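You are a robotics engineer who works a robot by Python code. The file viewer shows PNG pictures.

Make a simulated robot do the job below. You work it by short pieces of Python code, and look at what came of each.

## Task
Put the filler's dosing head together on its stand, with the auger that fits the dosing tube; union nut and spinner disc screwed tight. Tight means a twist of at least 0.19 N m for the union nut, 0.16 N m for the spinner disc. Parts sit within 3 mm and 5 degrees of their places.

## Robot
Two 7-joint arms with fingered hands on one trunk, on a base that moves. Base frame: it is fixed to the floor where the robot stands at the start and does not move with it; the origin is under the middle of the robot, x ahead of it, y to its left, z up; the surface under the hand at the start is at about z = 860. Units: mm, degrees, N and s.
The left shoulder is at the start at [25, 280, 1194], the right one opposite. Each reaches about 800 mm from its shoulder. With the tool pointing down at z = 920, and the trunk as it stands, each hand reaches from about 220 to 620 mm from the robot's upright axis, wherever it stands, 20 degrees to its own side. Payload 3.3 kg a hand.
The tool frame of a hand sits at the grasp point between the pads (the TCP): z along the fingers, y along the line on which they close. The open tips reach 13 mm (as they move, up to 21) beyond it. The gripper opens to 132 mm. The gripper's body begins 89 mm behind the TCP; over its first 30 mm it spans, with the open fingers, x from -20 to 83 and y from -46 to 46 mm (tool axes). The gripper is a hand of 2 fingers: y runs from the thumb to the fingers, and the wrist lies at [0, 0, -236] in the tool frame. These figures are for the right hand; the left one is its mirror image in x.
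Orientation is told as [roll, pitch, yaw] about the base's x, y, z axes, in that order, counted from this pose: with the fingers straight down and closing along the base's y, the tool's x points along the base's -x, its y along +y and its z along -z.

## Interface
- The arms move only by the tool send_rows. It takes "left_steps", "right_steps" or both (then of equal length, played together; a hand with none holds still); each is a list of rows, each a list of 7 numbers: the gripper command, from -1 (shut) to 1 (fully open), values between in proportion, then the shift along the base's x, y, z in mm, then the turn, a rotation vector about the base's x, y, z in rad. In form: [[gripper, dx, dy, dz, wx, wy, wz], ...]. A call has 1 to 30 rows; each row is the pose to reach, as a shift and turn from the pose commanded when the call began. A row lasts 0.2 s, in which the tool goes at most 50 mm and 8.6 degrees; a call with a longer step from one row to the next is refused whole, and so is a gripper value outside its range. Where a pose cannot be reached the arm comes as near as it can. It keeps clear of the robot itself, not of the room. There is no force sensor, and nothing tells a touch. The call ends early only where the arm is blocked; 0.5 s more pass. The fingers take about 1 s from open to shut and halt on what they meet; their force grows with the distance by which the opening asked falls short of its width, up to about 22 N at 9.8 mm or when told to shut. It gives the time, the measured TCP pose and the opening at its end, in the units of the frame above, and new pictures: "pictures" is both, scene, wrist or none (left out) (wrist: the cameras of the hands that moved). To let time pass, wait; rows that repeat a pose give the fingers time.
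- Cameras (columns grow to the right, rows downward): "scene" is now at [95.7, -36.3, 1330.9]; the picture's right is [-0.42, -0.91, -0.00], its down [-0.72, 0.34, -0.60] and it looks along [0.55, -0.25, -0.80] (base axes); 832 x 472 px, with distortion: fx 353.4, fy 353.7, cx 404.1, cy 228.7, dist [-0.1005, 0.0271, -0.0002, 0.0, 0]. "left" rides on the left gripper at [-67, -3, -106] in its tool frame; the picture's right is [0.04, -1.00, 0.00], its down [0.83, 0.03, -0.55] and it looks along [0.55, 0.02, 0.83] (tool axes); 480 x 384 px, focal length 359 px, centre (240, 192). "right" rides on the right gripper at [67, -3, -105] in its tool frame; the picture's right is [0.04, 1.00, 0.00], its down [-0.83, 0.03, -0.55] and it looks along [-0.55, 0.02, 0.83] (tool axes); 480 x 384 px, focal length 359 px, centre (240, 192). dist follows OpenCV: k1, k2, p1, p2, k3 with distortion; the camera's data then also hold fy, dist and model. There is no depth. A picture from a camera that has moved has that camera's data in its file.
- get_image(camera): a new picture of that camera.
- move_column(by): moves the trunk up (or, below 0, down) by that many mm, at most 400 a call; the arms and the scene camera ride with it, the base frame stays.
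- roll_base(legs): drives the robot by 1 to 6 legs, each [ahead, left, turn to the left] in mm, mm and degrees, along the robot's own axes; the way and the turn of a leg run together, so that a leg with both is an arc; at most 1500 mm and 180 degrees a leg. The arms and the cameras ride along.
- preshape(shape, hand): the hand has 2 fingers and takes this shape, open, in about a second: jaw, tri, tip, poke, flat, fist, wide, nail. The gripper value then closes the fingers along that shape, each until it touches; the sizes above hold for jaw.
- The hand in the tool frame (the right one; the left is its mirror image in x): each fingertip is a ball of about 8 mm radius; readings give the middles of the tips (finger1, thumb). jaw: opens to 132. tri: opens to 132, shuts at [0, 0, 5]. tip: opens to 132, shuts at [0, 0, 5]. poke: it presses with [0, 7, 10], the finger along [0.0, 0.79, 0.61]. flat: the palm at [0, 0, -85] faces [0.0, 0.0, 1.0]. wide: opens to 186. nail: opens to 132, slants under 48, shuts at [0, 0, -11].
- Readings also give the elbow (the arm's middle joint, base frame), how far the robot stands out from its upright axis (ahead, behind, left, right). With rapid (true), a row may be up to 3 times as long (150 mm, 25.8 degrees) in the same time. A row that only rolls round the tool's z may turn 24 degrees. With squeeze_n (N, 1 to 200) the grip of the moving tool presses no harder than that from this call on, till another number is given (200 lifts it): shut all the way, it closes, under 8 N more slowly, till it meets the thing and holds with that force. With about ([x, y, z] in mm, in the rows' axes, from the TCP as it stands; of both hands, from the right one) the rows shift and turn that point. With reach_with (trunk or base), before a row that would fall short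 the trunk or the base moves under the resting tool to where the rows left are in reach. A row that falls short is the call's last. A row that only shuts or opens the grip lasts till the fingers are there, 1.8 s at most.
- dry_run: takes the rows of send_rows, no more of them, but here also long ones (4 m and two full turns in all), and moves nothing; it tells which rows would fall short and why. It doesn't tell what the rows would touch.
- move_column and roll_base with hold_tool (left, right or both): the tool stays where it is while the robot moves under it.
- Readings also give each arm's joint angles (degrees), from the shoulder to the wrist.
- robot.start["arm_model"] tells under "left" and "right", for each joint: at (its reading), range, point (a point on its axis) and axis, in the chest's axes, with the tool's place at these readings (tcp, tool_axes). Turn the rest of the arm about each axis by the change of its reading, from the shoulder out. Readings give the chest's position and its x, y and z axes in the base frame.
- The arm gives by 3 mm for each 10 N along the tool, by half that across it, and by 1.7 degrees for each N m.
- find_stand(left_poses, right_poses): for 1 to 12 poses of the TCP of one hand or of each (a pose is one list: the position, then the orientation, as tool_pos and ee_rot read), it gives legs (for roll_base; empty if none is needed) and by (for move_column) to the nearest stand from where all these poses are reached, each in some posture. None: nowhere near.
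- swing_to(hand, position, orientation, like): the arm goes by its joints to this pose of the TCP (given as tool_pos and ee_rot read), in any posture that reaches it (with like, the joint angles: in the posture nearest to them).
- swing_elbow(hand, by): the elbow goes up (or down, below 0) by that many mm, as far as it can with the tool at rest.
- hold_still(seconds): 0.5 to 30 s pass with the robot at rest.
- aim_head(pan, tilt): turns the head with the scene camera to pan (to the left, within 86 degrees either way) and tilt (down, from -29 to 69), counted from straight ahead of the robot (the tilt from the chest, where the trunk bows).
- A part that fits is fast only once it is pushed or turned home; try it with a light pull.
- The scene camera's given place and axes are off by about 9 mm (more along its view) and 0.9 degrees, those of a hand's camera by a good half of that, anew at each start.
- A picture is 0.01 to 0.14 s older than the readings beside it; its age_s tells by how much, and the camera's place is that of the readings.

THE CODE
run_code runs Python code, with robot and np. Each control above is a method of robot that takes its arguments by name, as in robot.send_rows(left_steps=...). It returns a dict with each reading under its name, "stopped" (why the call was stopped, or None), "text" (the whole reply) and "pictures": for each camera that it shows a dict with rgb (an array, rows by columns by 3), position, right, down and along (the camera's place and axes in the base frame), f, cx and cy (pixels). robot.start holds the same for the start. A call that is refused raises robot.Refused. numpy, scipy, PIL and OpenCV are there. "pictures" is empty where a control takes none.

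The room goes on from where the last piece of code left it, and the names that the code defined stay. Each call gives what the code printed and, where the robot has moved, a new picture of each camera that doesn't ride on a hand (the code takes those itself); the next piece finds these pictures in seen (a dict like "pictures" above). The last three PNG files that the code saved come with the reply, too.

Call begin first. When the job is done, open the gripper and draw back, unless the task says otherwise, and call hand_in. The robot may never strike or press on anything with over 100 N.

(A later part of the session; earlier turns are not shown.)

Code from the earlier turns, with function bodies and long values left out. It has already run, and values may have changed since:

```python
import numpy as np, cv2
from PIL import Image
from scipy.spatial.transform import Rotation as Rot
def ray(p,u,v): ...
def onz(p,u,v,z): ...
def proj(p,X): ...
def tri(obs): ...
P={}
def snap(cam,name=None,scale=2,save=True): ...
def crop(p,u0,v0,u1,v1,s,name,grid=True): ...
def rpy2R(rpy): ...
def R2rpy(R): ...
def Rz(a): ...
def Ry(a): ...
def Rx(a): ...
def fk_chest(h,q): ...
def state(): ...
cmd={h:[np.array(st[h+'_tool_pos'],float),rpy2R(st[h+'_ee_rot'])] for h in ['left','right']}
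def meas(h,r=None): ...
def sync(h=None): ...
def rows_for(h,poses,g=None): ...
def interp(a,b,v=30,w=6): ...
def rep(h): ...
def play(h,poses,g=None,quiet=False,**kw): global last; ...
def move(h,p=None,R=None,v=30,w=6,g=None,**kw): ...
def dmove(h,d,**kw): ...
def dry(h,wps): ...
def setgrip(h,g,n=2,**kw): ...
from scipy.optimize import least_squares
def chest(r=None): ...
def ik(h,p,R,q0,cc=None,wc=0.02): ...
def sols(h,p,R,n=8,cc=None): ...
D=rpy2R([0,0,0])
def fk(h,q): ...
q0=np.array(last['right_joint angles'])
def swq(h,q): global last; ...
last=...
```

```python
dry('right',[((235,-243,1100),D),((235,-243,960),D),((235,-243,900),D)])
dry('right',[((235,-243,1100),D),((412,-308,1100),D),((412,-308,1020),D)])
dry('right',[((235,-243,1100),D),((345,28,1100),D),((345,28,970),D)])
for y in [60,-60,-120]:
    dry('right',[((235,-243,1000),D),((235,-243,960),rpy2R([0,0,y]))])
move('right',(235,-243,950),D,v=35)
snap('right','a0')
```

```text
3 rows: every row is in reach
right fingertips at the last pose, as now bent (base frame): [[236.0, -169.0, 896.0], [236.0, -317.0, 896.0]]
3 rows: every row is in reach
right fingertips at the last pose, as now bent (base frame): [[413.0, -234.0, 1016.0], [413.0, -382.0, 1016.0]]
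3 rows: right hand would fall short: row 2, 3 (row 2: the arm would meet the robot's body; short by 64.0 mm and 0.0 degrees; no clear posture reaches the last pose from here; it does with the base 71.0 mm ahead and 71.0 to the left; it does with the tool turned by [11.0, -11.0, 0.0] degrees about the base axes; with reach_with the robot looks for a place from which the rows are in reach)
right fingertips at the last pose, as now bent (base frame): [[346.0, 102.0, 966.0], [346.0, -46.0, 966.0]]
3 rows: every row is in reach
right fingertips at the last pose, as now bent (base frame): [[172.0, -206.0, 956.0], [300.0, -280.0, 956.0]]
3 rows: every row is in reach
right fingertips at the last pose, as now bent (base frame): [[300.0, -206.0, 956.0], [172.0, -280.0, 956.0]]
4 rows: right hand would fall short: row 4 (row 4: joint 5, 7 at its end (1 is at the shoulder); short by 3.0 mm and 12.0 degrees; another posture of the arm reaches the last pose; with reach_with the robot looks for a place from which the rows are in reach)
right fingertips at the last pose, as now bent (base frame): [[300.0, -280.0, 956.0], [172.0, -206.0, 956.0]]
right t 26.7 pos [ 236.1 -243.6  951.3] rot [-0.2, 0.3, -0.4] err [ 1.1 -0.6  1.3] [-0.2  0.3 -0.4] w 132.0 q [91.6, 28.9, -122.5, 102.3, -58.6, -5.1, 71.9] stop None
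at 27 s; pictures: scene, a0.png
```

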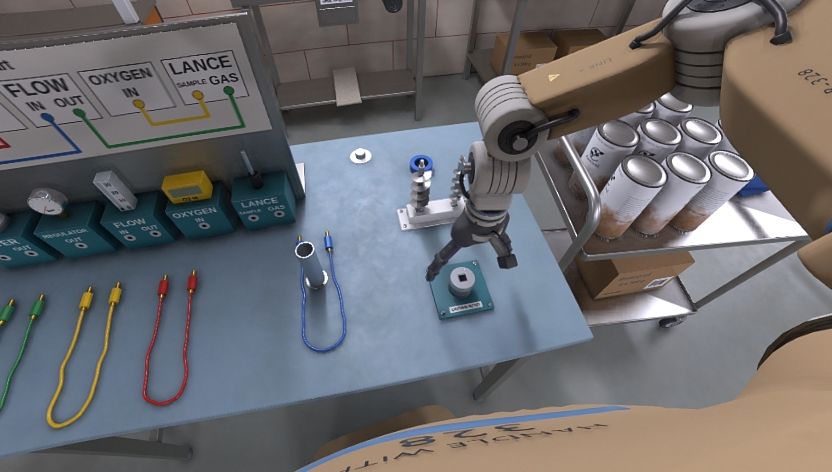

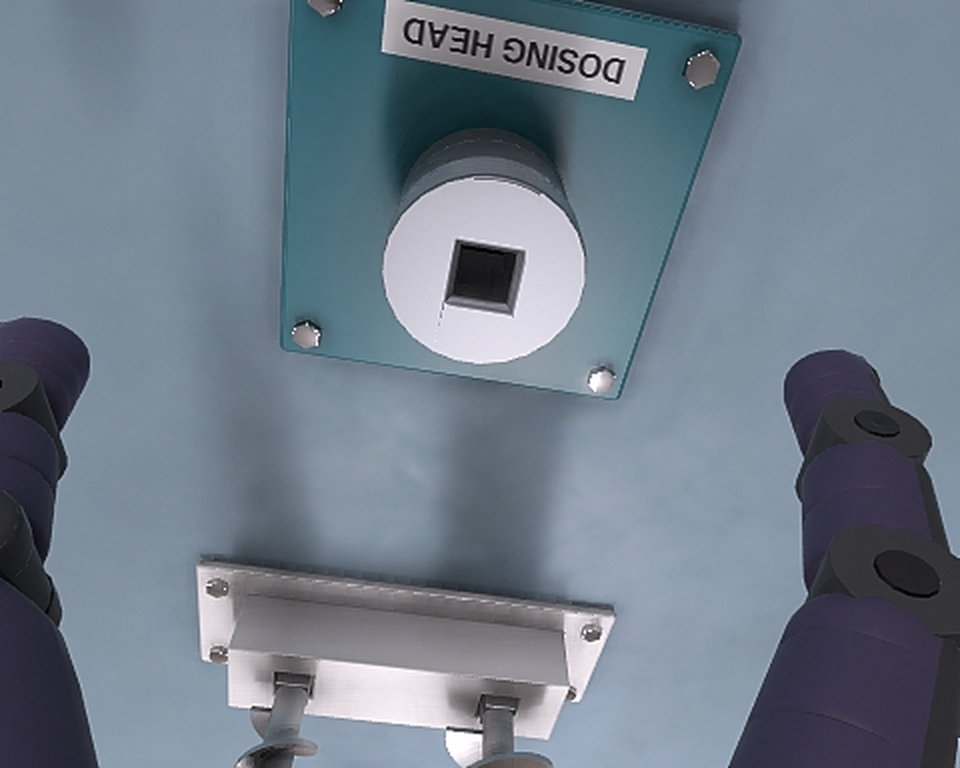

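```python
def shot(h,name,save=False):
    global last
    last=robot.hold_still(seconds=0.5)
    p=snap(h,name,save=save); p['tool']=meas(h); return p
shot('right','a0')
S=np.array([238,-243,0.])
views=[(45,955,0),(90,955,0),(130,960,0),(-45,955,0),(-90,955,0),(0,1010,0)]
for i,(yaw,z,t) in enumerate(views):
    R=Rz(yaw)@rpy2R([0,t,0]); pos=S+Rz(yaw)@np.array([-20,0,0])+[0,0,z]
    ok=move('right',pos,R,w=7)
    shot('right','a%d'%(i+1))
    if not ok: break
def sheet(names,fn,cols=2,s=1.5):
    ims=[cv2.resize(P[n]['rgb'],None,fx=s,fy=s,interpolation=cv2.INTER_CUBIC) for n in names]
    while len(ims)%cols: ims.append(np.zeros_like(ims[0]))
    Image.fromarray(np.vstack([np.hstack(ims[i:i+cols]) for i in range(0,len(ims),cols)])).save(fn+'.png')
sheet(['a1','a2','a3','a4'],'sh1'); sheet(['a5','a6'],'sh2')
```

```text
right t 29.0 pos [ 223.  -257.1  956.4] rot [-0.1, 0.3, 44.8] err [-0.9  0.   1.4] [-0.28  0.14 -0.2 ] w 132.0 q [93.8, 32.2, -123.5, 107.4, -58.9, -6.0, 27.8] stop None
right t 31.4 pos [ 238.7 -263.8  954.7] rot [0.2, 0.2, 89.9] err [ 0.7 -0.8 -0.3] [-0.2  0.2 -0.1] w 132.0 q [94.8, 31.4, -125.4, 103.7, -57.2, -3.6, -19.9] stop None
right t 33.5 pos [ 251.7 -258.2  961.6] rot [0.2, 0.2, 129.7] err [0.8 0.1 1.6] [-0.28  0.03 -0.3 ] w 132.0 q [95.9, 29.5, -125.7, 100.9, -57.1, -1.2, -60.3] stop None
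right t 39.4 pos [ 224.8 -228.6  955.2] rot [-0.4, 0.4, -45.1] err [0.9 0.3 0.2] [ 0.    0.57 -0.1 ] w 132.0 q [82.0, 31.2, -104.8, 103.8, -73.2, -11.0, 117.0] stop None
right t 41.6 pos [ 238.2 -220.9  956.1] rot [-0.2, 0.2, -90.5] err [0.2 2.1 1.1] [ 0.2  0.2 -0.5] w 132.0 q [82.8, 29.5, -104.5, 100.4, -73.0, -9.4, 160.7] stop None
right t 45.1 pos [ 218.8 -243.6 1010.7] rot [0.1, 0.1, -0.2] err [ 0.8 -0.6  0.7] [ 0.1  0.1 -0.2] w 132.0 q [97.2, 34.0, -113.6, 114.1, -69.6, -2.6, 78.6] stop None
at 46 s; pictures: scene, sh1.png, sh2.png
```

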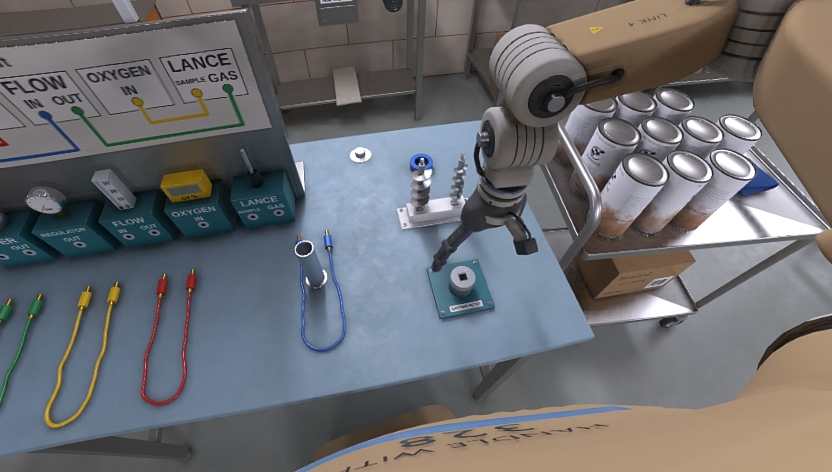

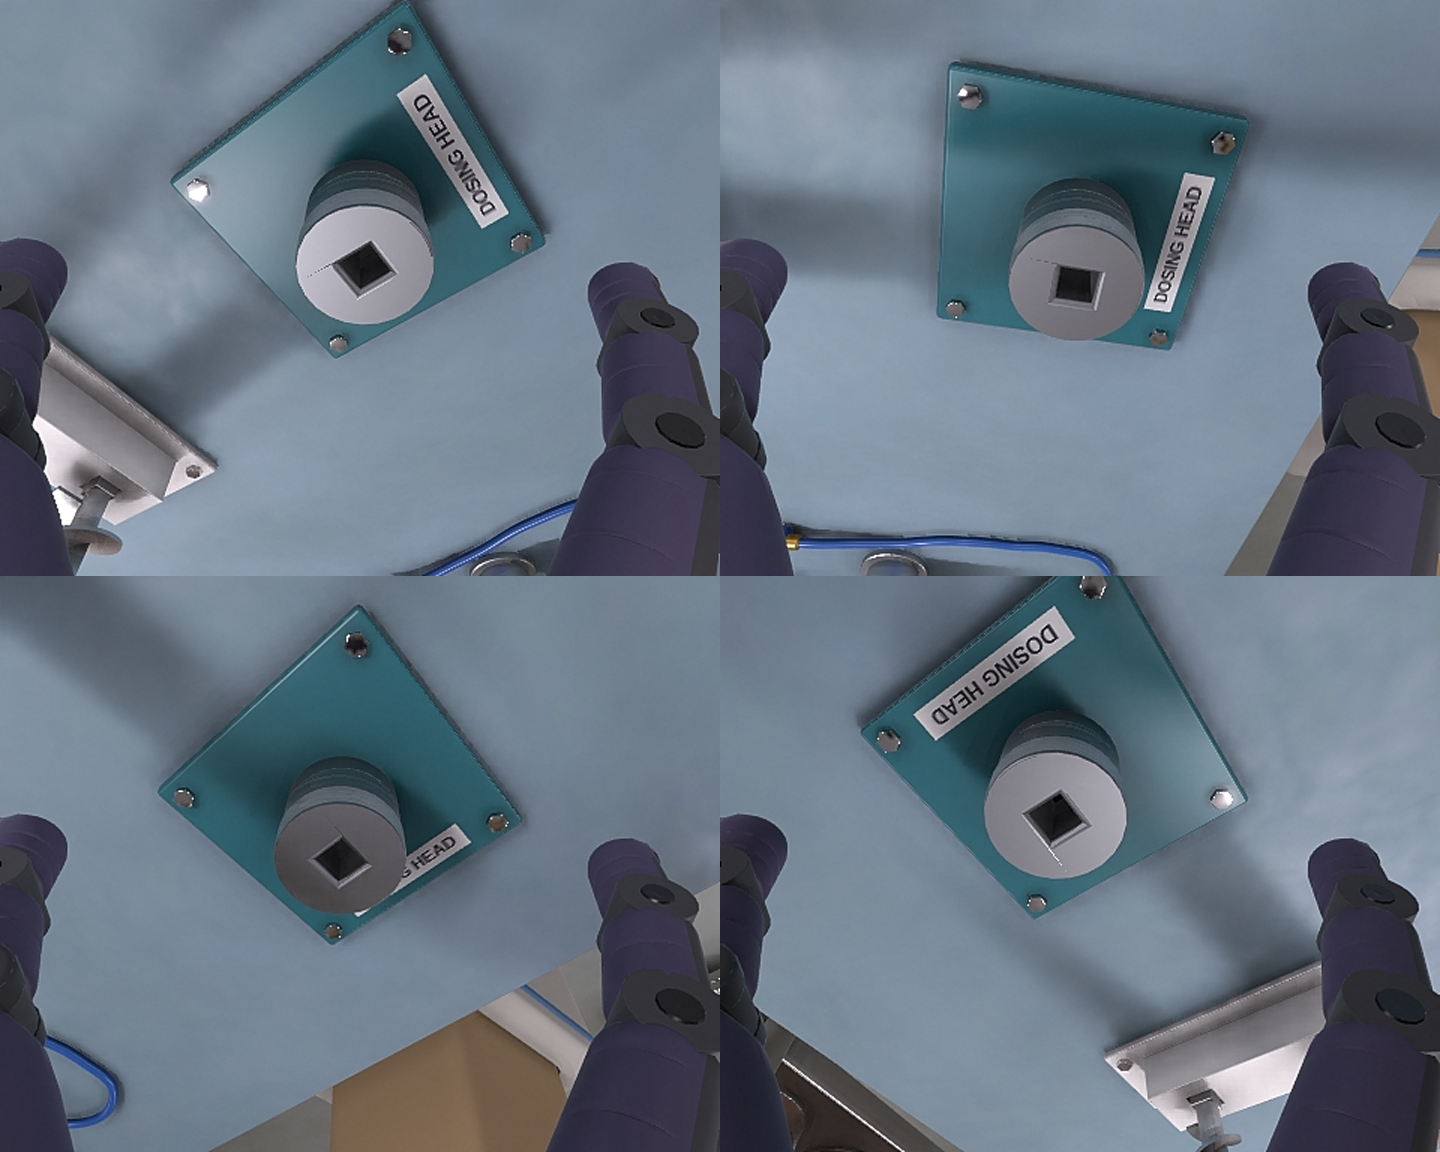

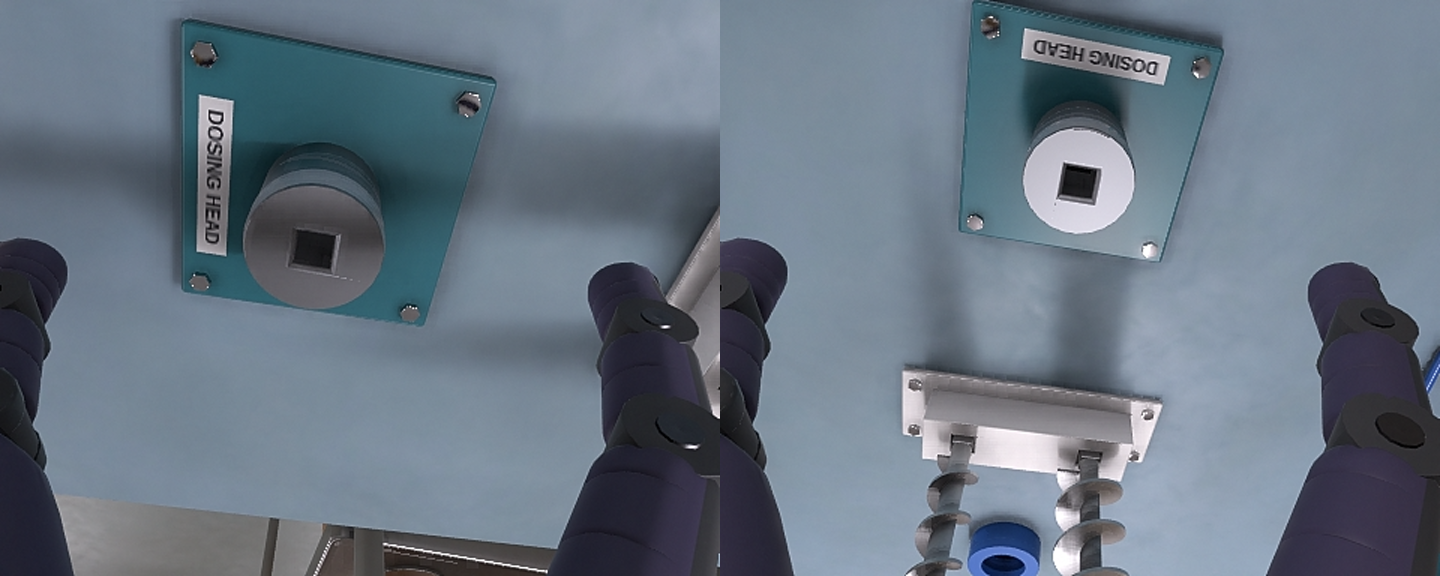

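```python
Sb=np.array([236,-243,895.])
for i,rpy in enumerate([(0,-35,0),(0,30,0),(30,0,0),(-25,0,0)]):
    R=rpy2R(rpy); pos=Sb-R[:,2]*75+R[:,0]*25
    r=dry('right',[(pos,R)])
    if 'every row' not in r['text']: continue
    ok=move('right',pos,R,w=7)
    shot('right','b%d'%i)
    if not ok: break
move('right',(220,-243,1000),D)
sheet([n for n in ['b0','b1','b2','b3'] if n in P],'sh1')
```

```text
1 rows: right hand would fall short: row 1 (row 1: joint 3, 5 at its end (1 is at the shoulder); short by 4.0 mm and 2.0 degrees; another posture of the arm reaches the last pose; with reach_with the robot looks for a place from which the rows are in reach)
right fingertips at the last pose, as now bent (base frame): [[177.0, -169.0, 939.0], [176.0, -317.0, 939.0]]
1 rows: every row is in reach
right fingertips at the last pose, as now bent (base frame): [[251.0, -169.0, 969.0], [250.0, -317.0, 969.0]]
right t 47.6 pos [ 251.6 -242.8  973.5] rot [-0.2, 30.2, -0.4] err [-0.2  0.2  1. ] [-0.17  0.2  -0.3 ] w 132.0 q [85.9, -2.2, -146.4, 37.8, -75.7, 60.0, 34.5] stop None
2 rows: every row is in reach
right fingertips at the last pose, as now bent (base frame): [[212.0, -214.0, 993.0], [212.0, -342.0, 919.0]]
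right t 50.0 pos [ 212.3 -280.   960.7] rot [30.1, 0.3, 0.2] err [1.3 0.5 0.7] [0.1 0.3 0.2] w 132.0 q [78.6, 62.1, -108.3, 102.5, -44.6, 12.6, 38.6] stop None
2 rows: every row is in reach
right fingertips at the last pose, as now bent (base frame): [[212.0, -147.0, 928.0], [212.0, -281.0, 991.0]]
right t 52.6 pos [ 213.3 -210.3  965.3] rot [-25.2, 0.1, -0.3] err [2.3 1.  2.3] [-0.2  0.1 -0.3] w 132.0 q [91.4, -2.1, -125.1, 92.7, -79.8, 1.7, 94.3] stop None
right t 54.5 pos [ 220.6 -244.1 1001.1] rot [0.1, 0.3, -0.4] err [ 0.6 -1.1  1.1] [ 0.1  0.3 -0.4] w 132.0 q [101.7, 30.9, -123.2, 113.4, -61.0, -1.2, 79.5] stop None
at 54 s; pictures: scene, sh1.png
```

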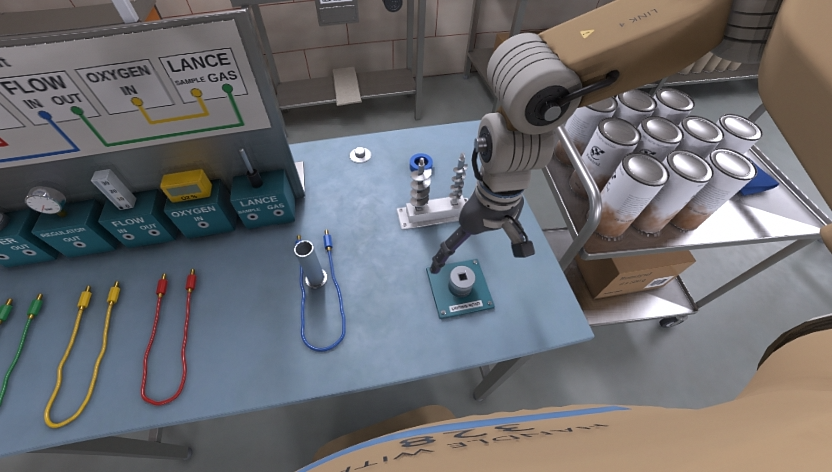

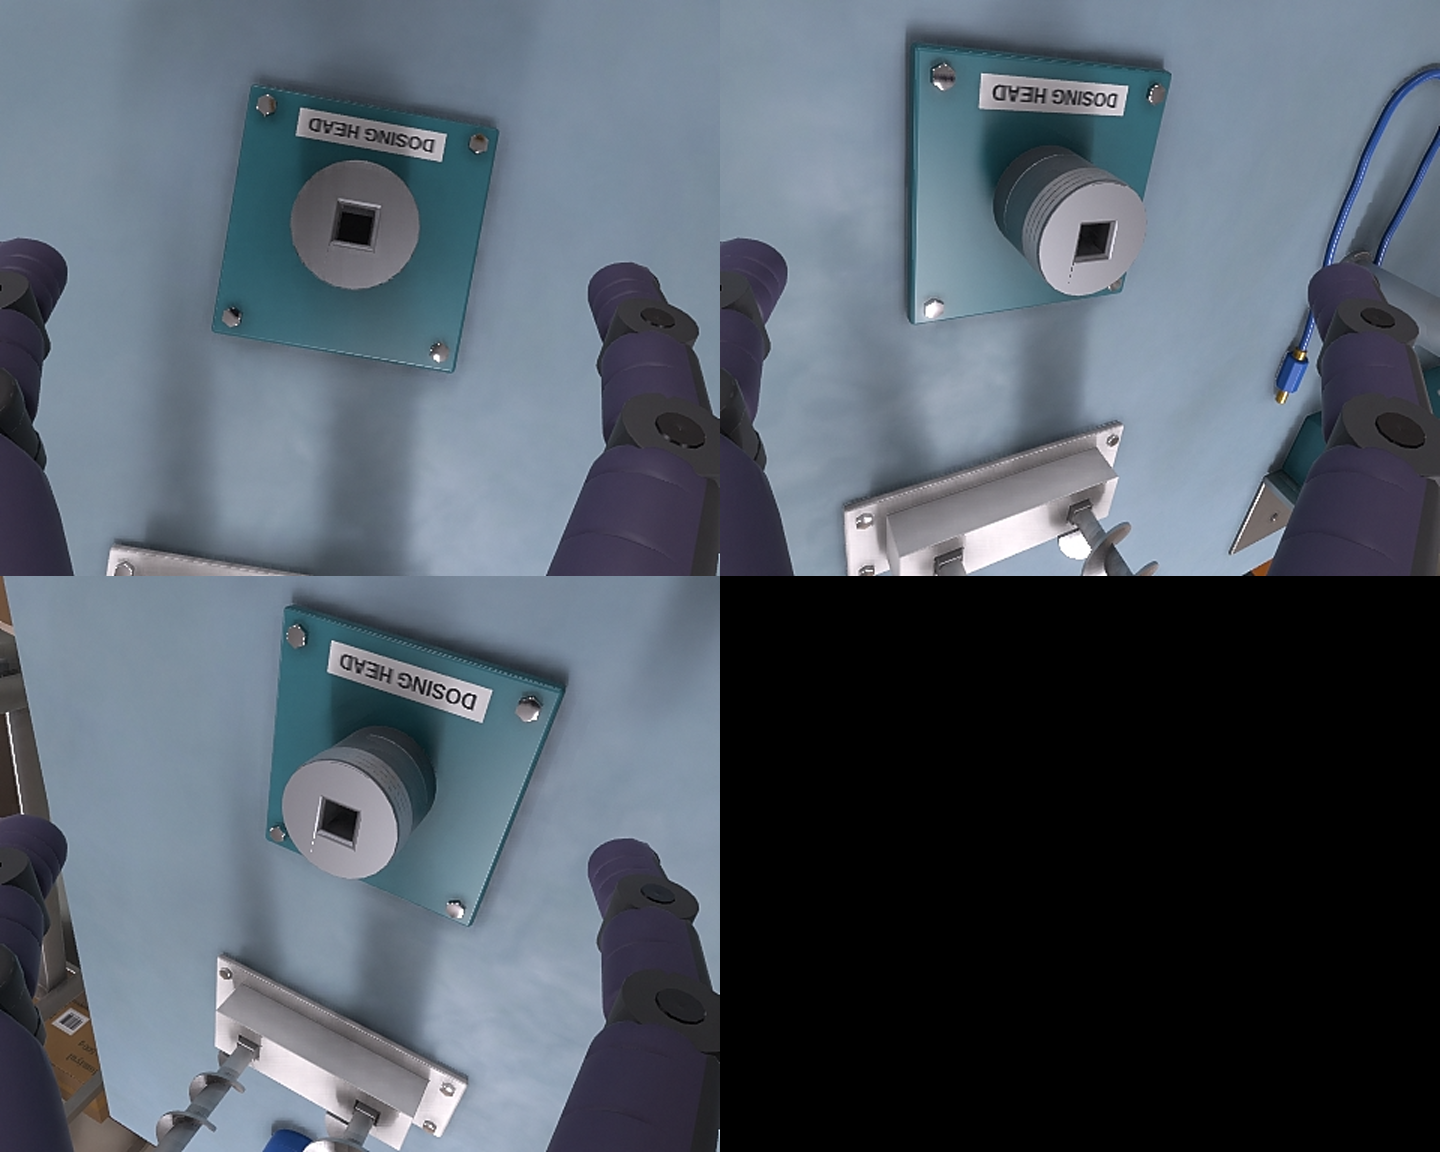

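```python
raw={
'a0':(2,0,0,dict(L1=(633,100),L2=(647,48),L3=(381,50),SA=(703,69),SC=(601,380),SD=(307,334),KB=(455,239),KA=(526,250),KC=(514,317),KD=(444,305),RA=(591,633),RB=(217,587))),
'a1':(1.5,0,0,dict(L1=(484,228),L2=(508,212),L3=(397,93),L4=(425,74),SA=(521,242),SB=(400,41),SD=(198,189),SC=(339,343),KA=(397,271),KB=(372,240),KD=(333,262),KC=(358,295),RA=(194,471))),
'a2':(1.5,720,0,dict(L1=(1144,308),L2=(1171,312),L3=(1184,173),L4=(1214,177),SA=(1159,338),SB=(1223,143),SD=(969,96),SC=(956,308),KA=(1100,310),KB=(1104,270),KD=(1056,264),KC=(1052,303))),
'a3':(1.5,0,576,dict(L3=(456,824),L4=(471,839),SA=(334,931),SB=(498,823),SD=(357,644),SC=(184,798),KA=(339,889),KB=(370,860),KD=(341,834),KC=(309,860))),
'a4':(1.5,720,576,dict(L1=(1075,635),L2=(1056,606),L3=(935,740),L4=(914,714),SB=(889,740),SD=(1037,903),SC=(1221,798),KA=(1064,789),KB=(1023,816),KD=(1050,850),KC=(1092,824),RB=(1125,1065))),
'a5':(1.5,0,0,dict(L1=(233,100),L2=(199,94),L3=(226,256),L4=(197,252),SA=(204,53),SB=(200,282),SD=(411,313),SC=(469,104),KA=(293,228),KB=(288,266),KD=(335,274),KC=(340,235))),
'a6':(1.5,720,0,dict(L1=(1163,85),L2=(1171,56),L3=(1021,58),L4=(1024,28),SA=(1201,67),SB=(990,26),SD=(975,221),SC=(1149,249),KA=(1103,168),KB=(1062,162),KD=(1057,199),KC=(1097,205),RA=(1147,414),RB=(915,385))),
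'b1':(1.5,0,0,dict(L1=(443,162),L2=(447,134),L3=(296,135),L4=(301,107),SA=(479,144),SB=(266,104),SD=(232,316),SC=(439,352),KA=(381,207),KB=(337,200),KD=(330,244),KC=(374,251),RB=(124,569))),
'b2':(1.5,720,0,dict(L1=(1124,116),L2=(1132,87),L3=(980,108),L4=(980,73),SA=(1157,93),SB=(943,75),SD=(933,308),KA=(1116,220),KB=(1079,224),KD=(1073,264),KC=(1109,259),RA=(1112,440),RB=(865,520))),
'b3':(1.5,0,576,dict(L1=(482,723),L2=(493,690),L3=(327,670),L4=(332,640),SA=(529,709),SB=(296,636),SD=(278,832),SC=(456,910),KA=(361,810),KB=(323,795),KD=(316,833),KC=(355,849),RA=(447,1088),RB=(225,973))),
}
OBS=[]
for n,(s,ox,oy,d) in raw.items():
    g=cv2.cvtColor(P[n]['rgb'],cv2.COLOR_RGB2GRAY)
    for k,(x,y) in d.items():
        u,v=(x-ox+.5)/s-.5,(y-oy+.5)/s-.5
        if k[0]=='L':
            c=cv2.cornerSubPix(g,np.array([[[u,v]]],np.float32),(2,2),(-1,-1),(3,30,0.01))[0,0]
            if np.hypot(c[0]-u,c[1]-v)<1.5: u,v=c
        OBS.append((n,k,u,v))
# nominal mount
def camR(p): return np.array([p['right'],p['down'],p['along']]).T
for n in raw:
    p=P[n]; tp,tR=p['tool']; print(n,(tR.T@(p['position']-tp)).round(2),Rot.from_matrix(tR.T@camR(p)).as_rotvec(degrees=True).round(2))
def corr(p,x):
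    q=dict(p); R=camR(p); R2=R@Rot.from_rotvec(np.radians(x[3:6])).as_matrix()
    q['position']=p['position']+R@x[:3]; q['right'],q['down'],q['along']=R2.T
    q['cx']=p['cx']-.5; q['cy']=p['cy']-.5
    if len(x)>6: q['f']=p['f']*(1+x[6]/100)
    return q
keys=sorted(set(o[1] for o in OBS)); names=list(raw)
X0=np.array([tri([(P[n],u,v) for n,k,u,v in OBS if k==kk])[0] for kk in keys])
def res(x,ff):
    m=x[:7].copy(); 
    X=x[7:7+3*len(keys)].reshape(-1,3); dv=x[7+3*len(keys):].reshape(-1,6)
    cams={n:corr(corr(P[n],m),dv[i]) for i,n in enumerate(names)}
    for c in cams.values(): c['cx']+=.5;c['cy']+=.5
    r=[(proj(cams[n],X[keys.index(k)])[0]-[u,v])/0.5 for n,k,u,v in OBS]
    return np.r_[np.concatenate(r),m[:3]/5,m[3:6]/0.6,m[6]/ff,(dv/[.4,.4,.4,.12,.12,.12]).ravel()]
for ff in [2,0.001]:
    s=least_squares(res,np.r_[np.zeros(7),X0.ravel(),np.zeros(6*len(names))],args=(ff,),loss='soft_l1')
    print('mount',s.x[:7].round(2),'rms px',np.sqrt(np.mean((s.fun[:2*len(OBS)]*.5)**2)))
    cov=np.linalg.inv(s.jac.T@s.jac); print('sd',np.sqrt(np.diag(cov))[:10].round(2))
    XX=dict(zip(keys,s.x[7:7+3*len(keys)].reshape(-1,3)))
for k in keys: print(k,XX[k].round(1))
print(s.x[7+3*len(keys):].reshape(-1,6).round(2))
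MR=s.x[:6].copy()
```

```text
a0 [  68.03   -2.96 -107.12] [-26.66 -25.58  84.78]
a1 [  66.3    -2.22 -104.95] [-26.76 -25.48  84.98]
a2 [  64.38   -1.94 -106.6 ] [-26.58 -25.55  85.02]
a3 [  65.23   -2.43 -104.98] [-26.63 -25.6   84.81]
a4 [  68.02   -3.45 -105.92] [-26.64 -25.64  85.01]
a5 [  66.45   -4.14 -107.05] [-26.76 -25.5   84.95]
a6 [  66.88   -1.47 -107.58] [-26.64 -25.51  84.78]
b1 [  67.15   -1.79 -106.48] [-26.68 -25.65  84.87]
b2 [  67.07   -1.2  -105.94] [-26.69 -25.59  84.91]
b3 [  67.12   -1.75 -105.81] [-26.71 -25.47  84.85]
mount [ 6.9  -5.06 -5.49  0.14  0.14 -0.2  -0.17] rms px 0.5516933707935626
sd [0.54 0.64 2.56 0.13 0.16 0.21 0.71 0.36 0.36 0.82]
mount [ 6.9  -5.05 -5.63  0.14  0.14 -0.2  -0.  ] rms px 0.551465515090241
sd [0.54 0.64 2.49 0.13 0.16 0.21 0.   0.36 0.35 0.82]
KA [ 223.1 -226.5  910.2]
KB [ 221.5 -242.1  909.3]
KC [ 239.1 -228.3  910. ]
KD [ 237.3 -244.3  910. ]
L1 [ 198.7 -198.7  868.8]
L2 [ 186.9 -197.1  869.1]
L3 [ 190.1 -262.3  868.8]
L4 [ 178.2 -260.6  868.5]
RA [ 407.4 -183.3  867.7]
RB [ 385.6 -333.1  868.5]
SA [ 190.6 -183.2  870.4]
SB [ 178.  -274.7  870.5]
SC [ 281.9 -196.1  870.3]
SD [ 269.4 -287.4  870. ]
[[ 0.19 -0.11  0.37 -0.05  0.01  0.06]
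 [-0.18  0.83 -0.53 -0.05 -0.05 -0.01]
 [ 0.06 -0.05 -0.17  0.01  0.09  0.04]
 [-0.15  0.25 -0.21 -0.04 -0.05  0.03]
 [-0.06  0.17  0.12 -0.02 -0.01  0.08]
 [ 0.31  0.06  0.84 -0.03  0.06 -0.09]
 [-0.44 -0.16  0.14  0.06 -0.09  0.04]
 [ 0.24 -0.26 -0.05  0.07  0.06 -0.15]
 [-0.16 -0.87  0.22  0.1  -0.04 -0.16]
 [ 0.17  0.08 -1.64 -0.01  0.03  0.04]]
at 54 s; pictures: none, as the robot has not moved
```

```python
Tm=np.mean([P[n]['tool'][1].T@(P[n]['position']-P[n]['tool'][0]) for n in names],0)
Rm=Rot.from_matrix([P[n]['tool'][1].T@camR(P[n]) for n in names]).mean().as_matrix()
print(Tm,Rm.T.round(3))
Psave={n:P[n] for n in names}
for n in names:
    q=dict(P[n]); tp,tR=q['tool']; q['position']=tp+tR@Tm; q['right'],q['down'],q['along']=(tR@Rm).T; P[n]=q
s2=least_squares(res,np.r_[np.zeros(7),X0.ravel(),np.zeros(6*len(names))],args=(.001,),loss='soft_l1')
print('cost camera data',s.cost,'cost tool readings',s2.cost, s2.x[:6].round(2))
P.update(Psave)
def cam(n):
    p=P[n] if isinstance(n,str) else n
    return corr(p,MR)
def toolof(p):  # tool pose derived from the camera data
    p=P[p] if isinstance(p,str) else p
    tR=camR(p)@Rm.T; return p['position']-tR@Tm,tR
def draw(p,curves,fn,box=None,s=3,col=(255,0,0)):
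    u0,v0,u1,v1=box or (0,0,p['rgb'].shape[1],p['rgb'].shape[0])
    a=np.array(Image.fromarray(p['rgb']).crop((u0,v0,u1,v1)).resize(((u1-u0)*s,(v1-v0)*s),Image.BICUBIC))
    for c in curves:
        uv=(proj(p,c)-[u0,v0]+.5)*s-.5
        for x,y in uv:
            if abs(x)<1e4 and abs(y)<1e4: cv2.circle(a,(int(round(x)),int(round(y))),1,col,-1)
    if fn: Image.fromarray(a).save(fn+'.png')
    return a
def circ(c,r,n=48,R=np.eye(3)):
    t=np.linspace(0,2*np.pi,n,endpoint=False); return np.array(c)+(np.c_[np.cos(t),np.sin(t),0*t]*r)@R.T
last=setgrip('right',-0.6,n=3) and last
p=shot('right','g0'); q=cam(p); tp,tR=toolof(p)
print(last['right_fingertips'])
cs=[]
for f in last['right_fingertips']:
    X=tp+tR@np.array(f); d=X-q['position']; d/=np.linalg.norm(d); e1=np.cross(d,[0,0,1]); e1/=np.linalg.norm(e1)
    cs.append(circ(X,8,R=np.array([e1,np.cross(d,e1),d]).T))
draw(q,cs+[circ([230.2,-235.3,910],23)],'g0',s=2)
```

```text
[  66.66330565   -2.33411625 -106.24334189] [[ 0.042  0.999 -0.   ]
 [-0.833  0.035 -0.552]
 [-0.552  0.023  0.834]]
cost camera data 103.49999617301418 cost tool readings 101.10471777842164 [ 5.93 -4.91 -3.54  0.16  0.21 -0.19]
right t 57.2 pos [ 221.4 -242.1 1002.3] rot [0.0, 0.3, -0.4] err [1.4 0.9 2.3] [ 0.   0.3 -0.4] w 26.7 q [101.7, 30.8, -123.2, 113.4, -61.1, -1.2, 79.6] stop None
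[[0.5, 20.9, 5.5], [0.7, -20.6, 4.3]]
at 58 s; pictures: scene, g0.png
```

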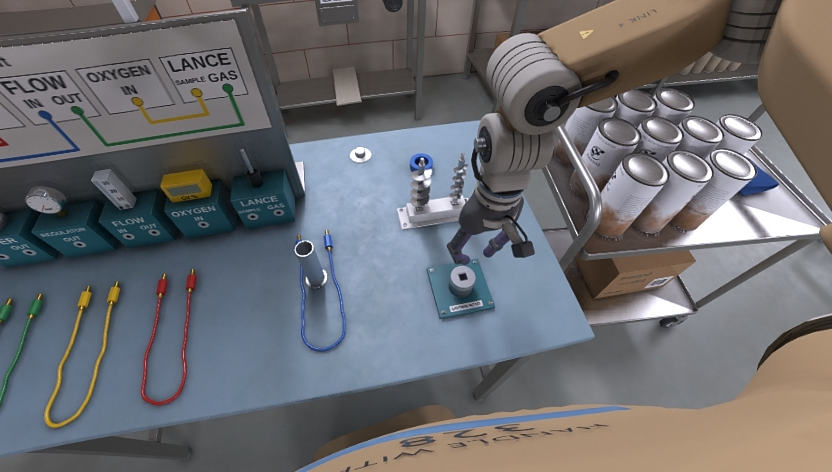

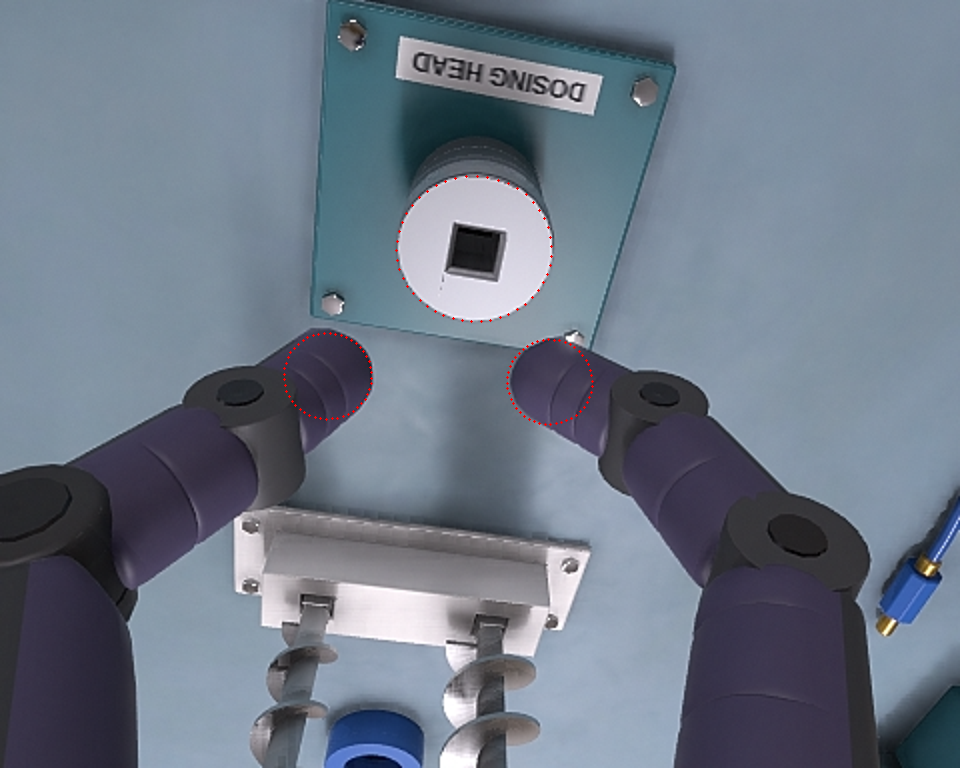

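```python
def pose_est(p):
    a,Ra=toolof(p); b,Rb=p['tool']
    return (a+b)/2,Rot.from_matrix([Ra,Rb]).mean().as_matrix()
MR=(s.x[:6]+s2.x[:6])/2
def cam(n):
    p=P[n] if isinstance(n,str) else n
    q=dict(p); tp,tR=pose_est(p); q['position']=tp+tR@Tm; q['right'],q['down'],q['along']=(tR@Rm).T
    return corr(q,MR)
setgrip('right',1.0)
vs=[((330,-262,1030),(0,-15,-8)),((350,-320,1060),(0,-15,35)),((350,-200,1060),(0,-15,-45)),((400,-262,1100),(0,15,-8))]
for i,(pos,rpy) in enumerate(vs):
    R=rpy2R(rpy); r=dry('right',[(pos,R)])
    if 'every row' not in r['text']: continue
    if i==3: move('right',(350,-240,1100))
    if not move('right',pos,R,w=7): break
    shot('right','c%d'%i)
sheet([n for n in ['c0','c1','c2','c3'] if n in P],'sh1')
```

```text
right t 59.1 pos [ 221.3 -242.1 1002.3] rot [0.0, 0.3, -0.4] err [1.3 0.9 2.3] [ 0.   0.3 -0.4] w 132.1 q [101.7, 30.8, -123.3, 113.4, -61.1, -1.2, 79.6] stop None
1 rows: every row is in reach
right fingertips at the last pose, as now bent (base frame): [[343.0, -189.0, 1026.0], [322.0, -337.0, 1026.0]]
right t 60.4 pos [ 331.9 -263.7 1031. ] rot [0.0, -14.8, -8.2] err [ 1.9 -1.7  1. ] [ 0.03  0.2  -0.2 ] w 132.1 q [103.7, 30.8, -121.5, 101.5, -60.6, -7.9, 77.2] stop None
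2 rows: every row is in reach
right fingertips at the last pose, as now bent (base frame): [[310.0, -259.0, 1056.0], [395.0, -381.0, 1056.0]]
right t 62.8 pos [ 349.9 -321.  1060.5] rot [0.1, -14.6, 34.5] err [-0.1 -1.   0.5] [-0.15  0.38 -0.47] w 132.1 q [109.3, 43.8, -124.8, 93.7, -53.5, 8.5, 16.2] stop None
3 rows: every row is in reach
right fingertips at the last pose, as now bent (base frame): [[405.0, -149.0, 1056.0], [299.0, -254.0, 1056.0]]
right t 66.9 pos [ 352.  -201.6 1060.5] rot [-0.3, -14.8, -45.0] err [ 2.  -1.6  0.5] [-0.06  0.35 -0.08] w 132.1 q [104.5, 9.2, -118.6, 82.3, -72.9, 4.5, 117.0] stop None
2 rows: right hand would fall short: row 2 (row 2: joint 3 at its end (1 is at the shoulder); short by 28.0 mm and 15.0 degrees; another posture of the arm reaches the last pose; with reach_with the robot looks for a place from which the rows are in reach)
right fingertips at the last pose, as now bent (base frame): [[410.0, -189.0, 1096.0], [389.0, -336.0, 1096.0]]
at 67 s; pictures: scene, sh1.png
```

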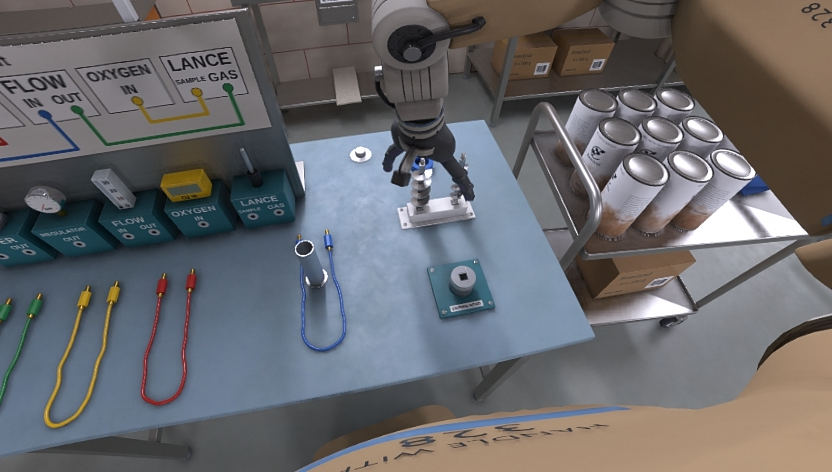

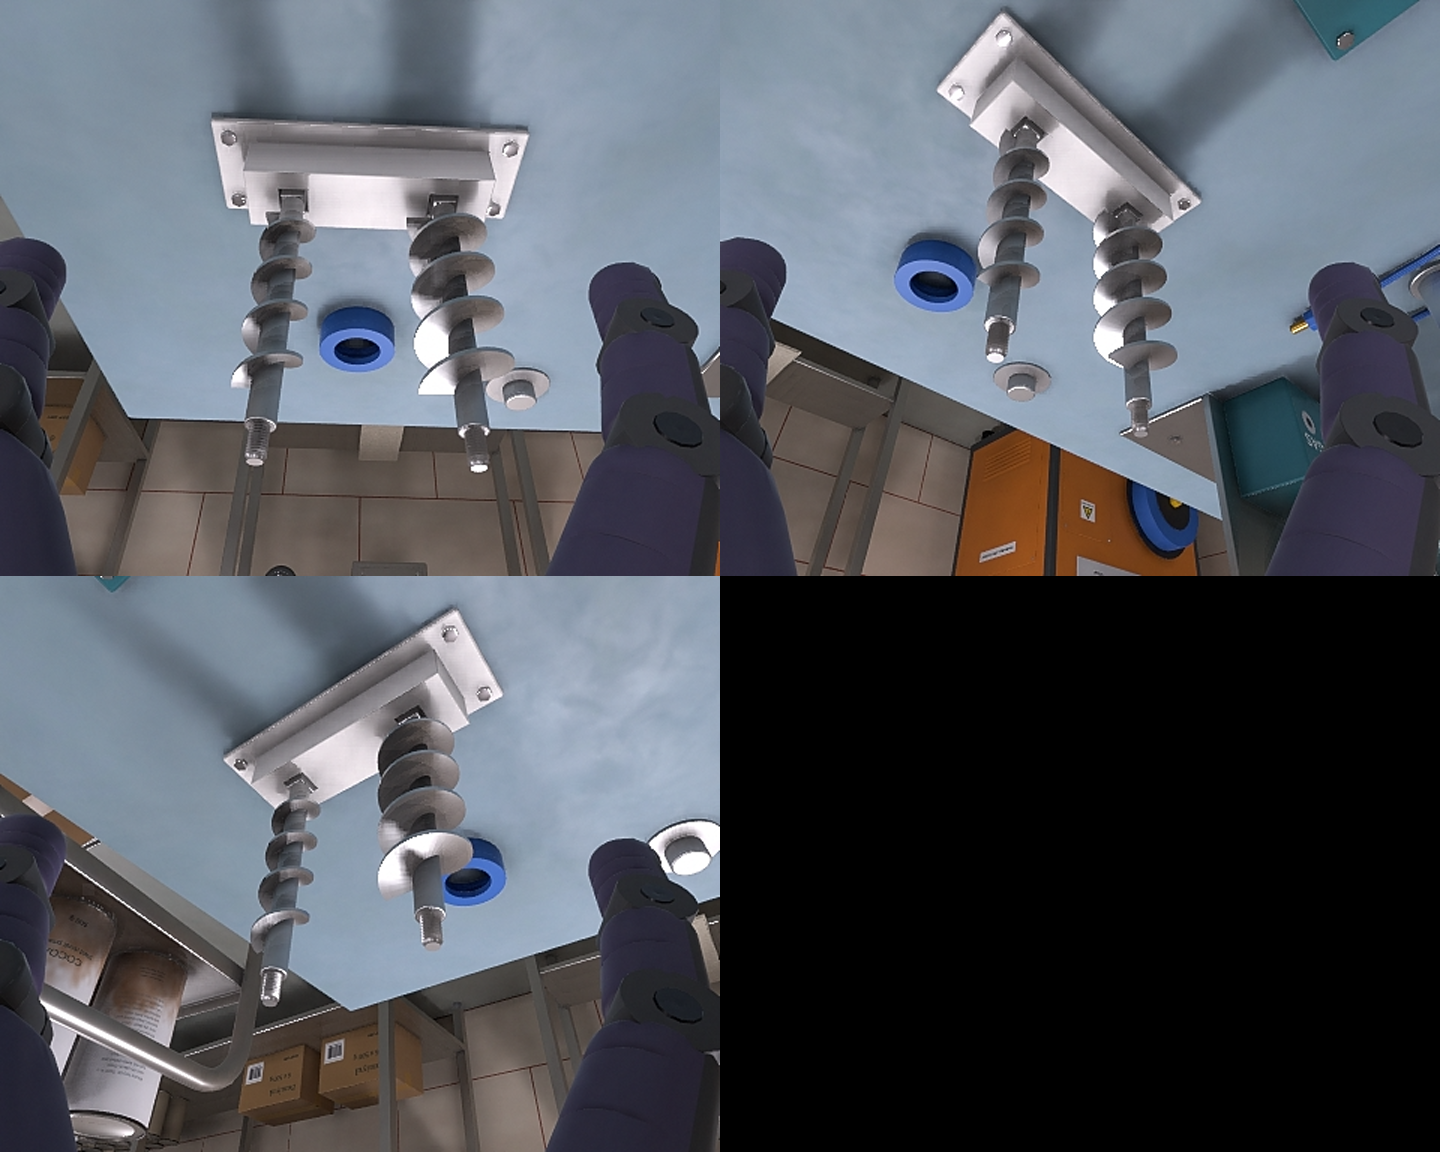

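```python
def T(pts):
    off={'c0':(0,0),'c1':(720,0),'c2':(0,576)}
    return tri([(cam(n),(x-off[n][0]+.5)/1.5-.5,(y-off[n][1]+.5)/1.5-.5) for n,(x,y) in pts.items()])
print('small tip',T(dict(c0=(255,462),c1=(995,357),c2=(270,1002))))
print('big tip',T(dict(c0=(479,467),c1=(1140,432),c2=(432,946))))
print('small shoulder',T(dict(c0=(260,425),c1=(1000,325),c2=(275,974))))
print('big shoulder',T(dict(c0=(473,430),c1=(1138,403),c2=(429,914))))
print('small socket',T(dict(c0=(293,201),c1=(1028,132),c2=(301,784))))
print('nut top',T(dict(c0=(357,350),c1=(934,286),c2=(469,882))))
print('disc top',T(dict(c0=(520,403),c1=(1021,394),c2=(689,863))))
crop(P['c0'],130,110,360,330,5,'x0')
crop(P['c1'],150,60,320,300,5,'x1')
```

```text
small tip (array([ 413.3, -301.6, 1036. ]), array([0.2, 0.3, 0.1]))
big tip (array([ 423.5, -222.9, 1036.2]), array([0.4, 0.3, 0.4]))
small shoulder (array([ 413.4, -301.6, 1021.8]), array([0. , 0.6, 0.6]))
big shoulder (array([ 423.4, -223. , 1021.9]), array([0.3, 0.2, 0.2]))
small socket (array([ 412.9, -301.4,  890.9]), array([0.6, 1.3, 0.7]))
nut top (array([ 569.3, -283.3,  879.9]), array([0.3, 0.8, 1.1]))
disc top (array([ 654.7, -152. ,  882.2]), array([0.2, 0.3, 0.2]))
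at 67 s; pictures: x0.png, x1.png
```

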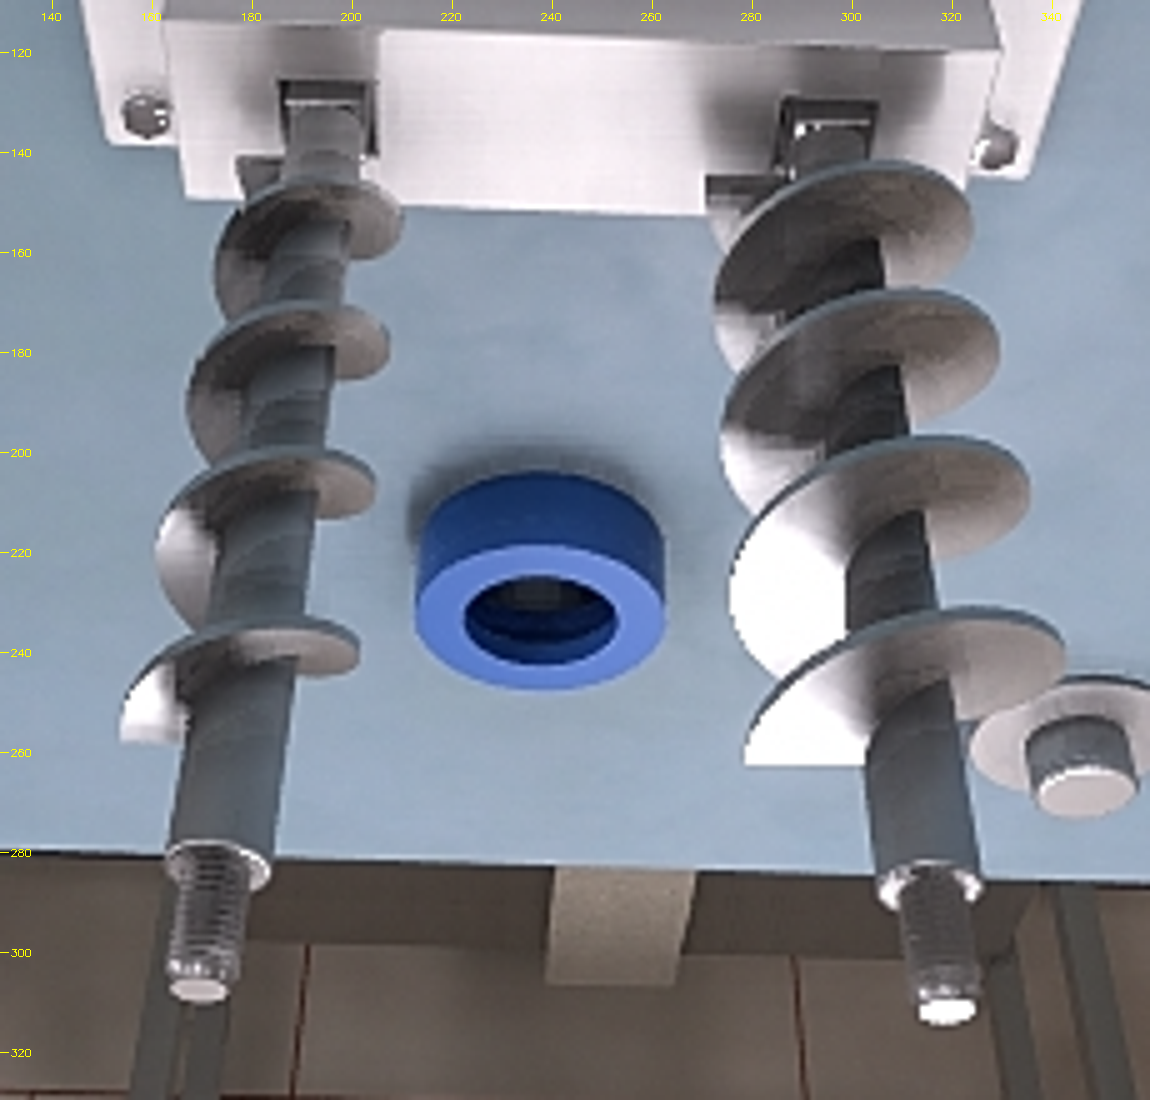

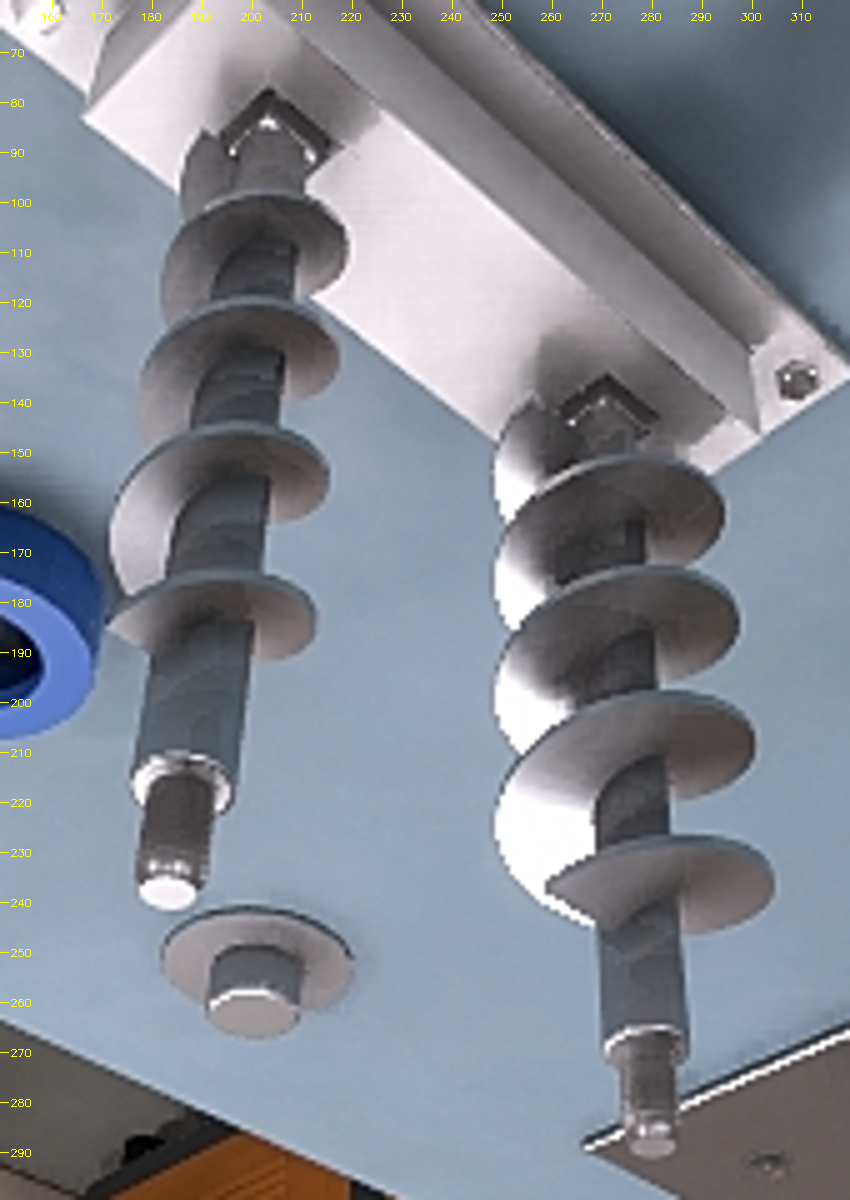

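```python
q=cam('c0')
for nm,c,u in [('small',(413.3,-301.6,995),47.5),('big',(423.5,-223,995),64),('shaft',(413.3,-301.6,1021),21),('thread',(413.3,-301.6,1032),14.5),('nut',(569.3,-283.3,880),50),('nuthole',(569.3,-283.3,880),30.5),('hub',(654.7,-152,882),21)]:
    print(nm,u*((np.array(c)-q['position'])@q['along'])/q['f'])
move('right',(330,-200,1090),rpy2R([0,-15,0]))
vs=[((290,-90,1060),(0,-15,60)),((260,-40,1060),(0,-15,30)),((350,-70,1060),(0,-15,95))]
for i,(pos,rpy) in enumerate(vs):
    R=rpy2R(rpy); r=dry('right',[(pos,R)])
    if 'every row' not in r['text']: continue
    if not move('right',pos,R,w=7): break
    shot('right','d%d'%i)
sheet([n for n in ['d0','d1','d2'] if n in P],'sh1')
```

```text
small 28.876990588886766
big 39.12732345457441
shaft 11.752781487178083
thread 7.818834210387441
nut 56.99296954007163
nuthole 34.7657114194437
hub 26.94696554690204
right t 69.3 pos [ 330.3 -201.4 1090.3] rot [-0.1, -15.0, -0.1] err [ 0.3 -1.4  0.3] [-0.1   0.   -0.13] w 132.1 q [112.9, 22.2, -119.8, 103.8, -62.4, 0.6, 79.9] stop None
2 rows: every row is in reach
right fingertips at the last pose, as now bent (base frame): [[228.0, -52.0, 1056.0], [357.0, -127.0, 1056.0]]
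right t 71.5 pos [ 291.   -88.9 1061.2] rot [0.0, -14.5, 60.1] err [1.  1.1 1.2] [-0.43  0.25  0.1 ] w 132.1 q [109.3, 13.6, -121.8, 101.6, -46.7, 6.2, 28.3] stop None
1 rows: every row is in reach
right fingertips at the last pose, as now bent (base frame): [[225.0, 25.0, 1056.0], [299.0, -105.0, 1056.0]]
right t 73.5 pos [ 261.1  -38.8 1059.9] rot [-0.1, -14.6, 29.6] err [ 1.1  1.2 -0.1] [-0.28  0.3  -0.43] w 132.1 q [107.7, 0.9, -114.8, 103.8, -58.0, -2.7, 72.5] stop None
2 rows: every row is in reach
right fingertips at the last pose, as now bent (base frame): [[277.0, -75.0, 1056.0], [426.0, -63.0, 1056.0]]
right t 76.6 pos [ 349.3  -69.6 1060.5] rot [-0.2, -14.6, 94.8] err [-0.7  0.4  0.5] [-0.38 -0.23 -0.25] w 132.1 q [105.4, 2.8, -127.5, 69.7, -44.1, 31.7, -18.1] stop None
at 77 s; pictures: scene, sh1.png
```

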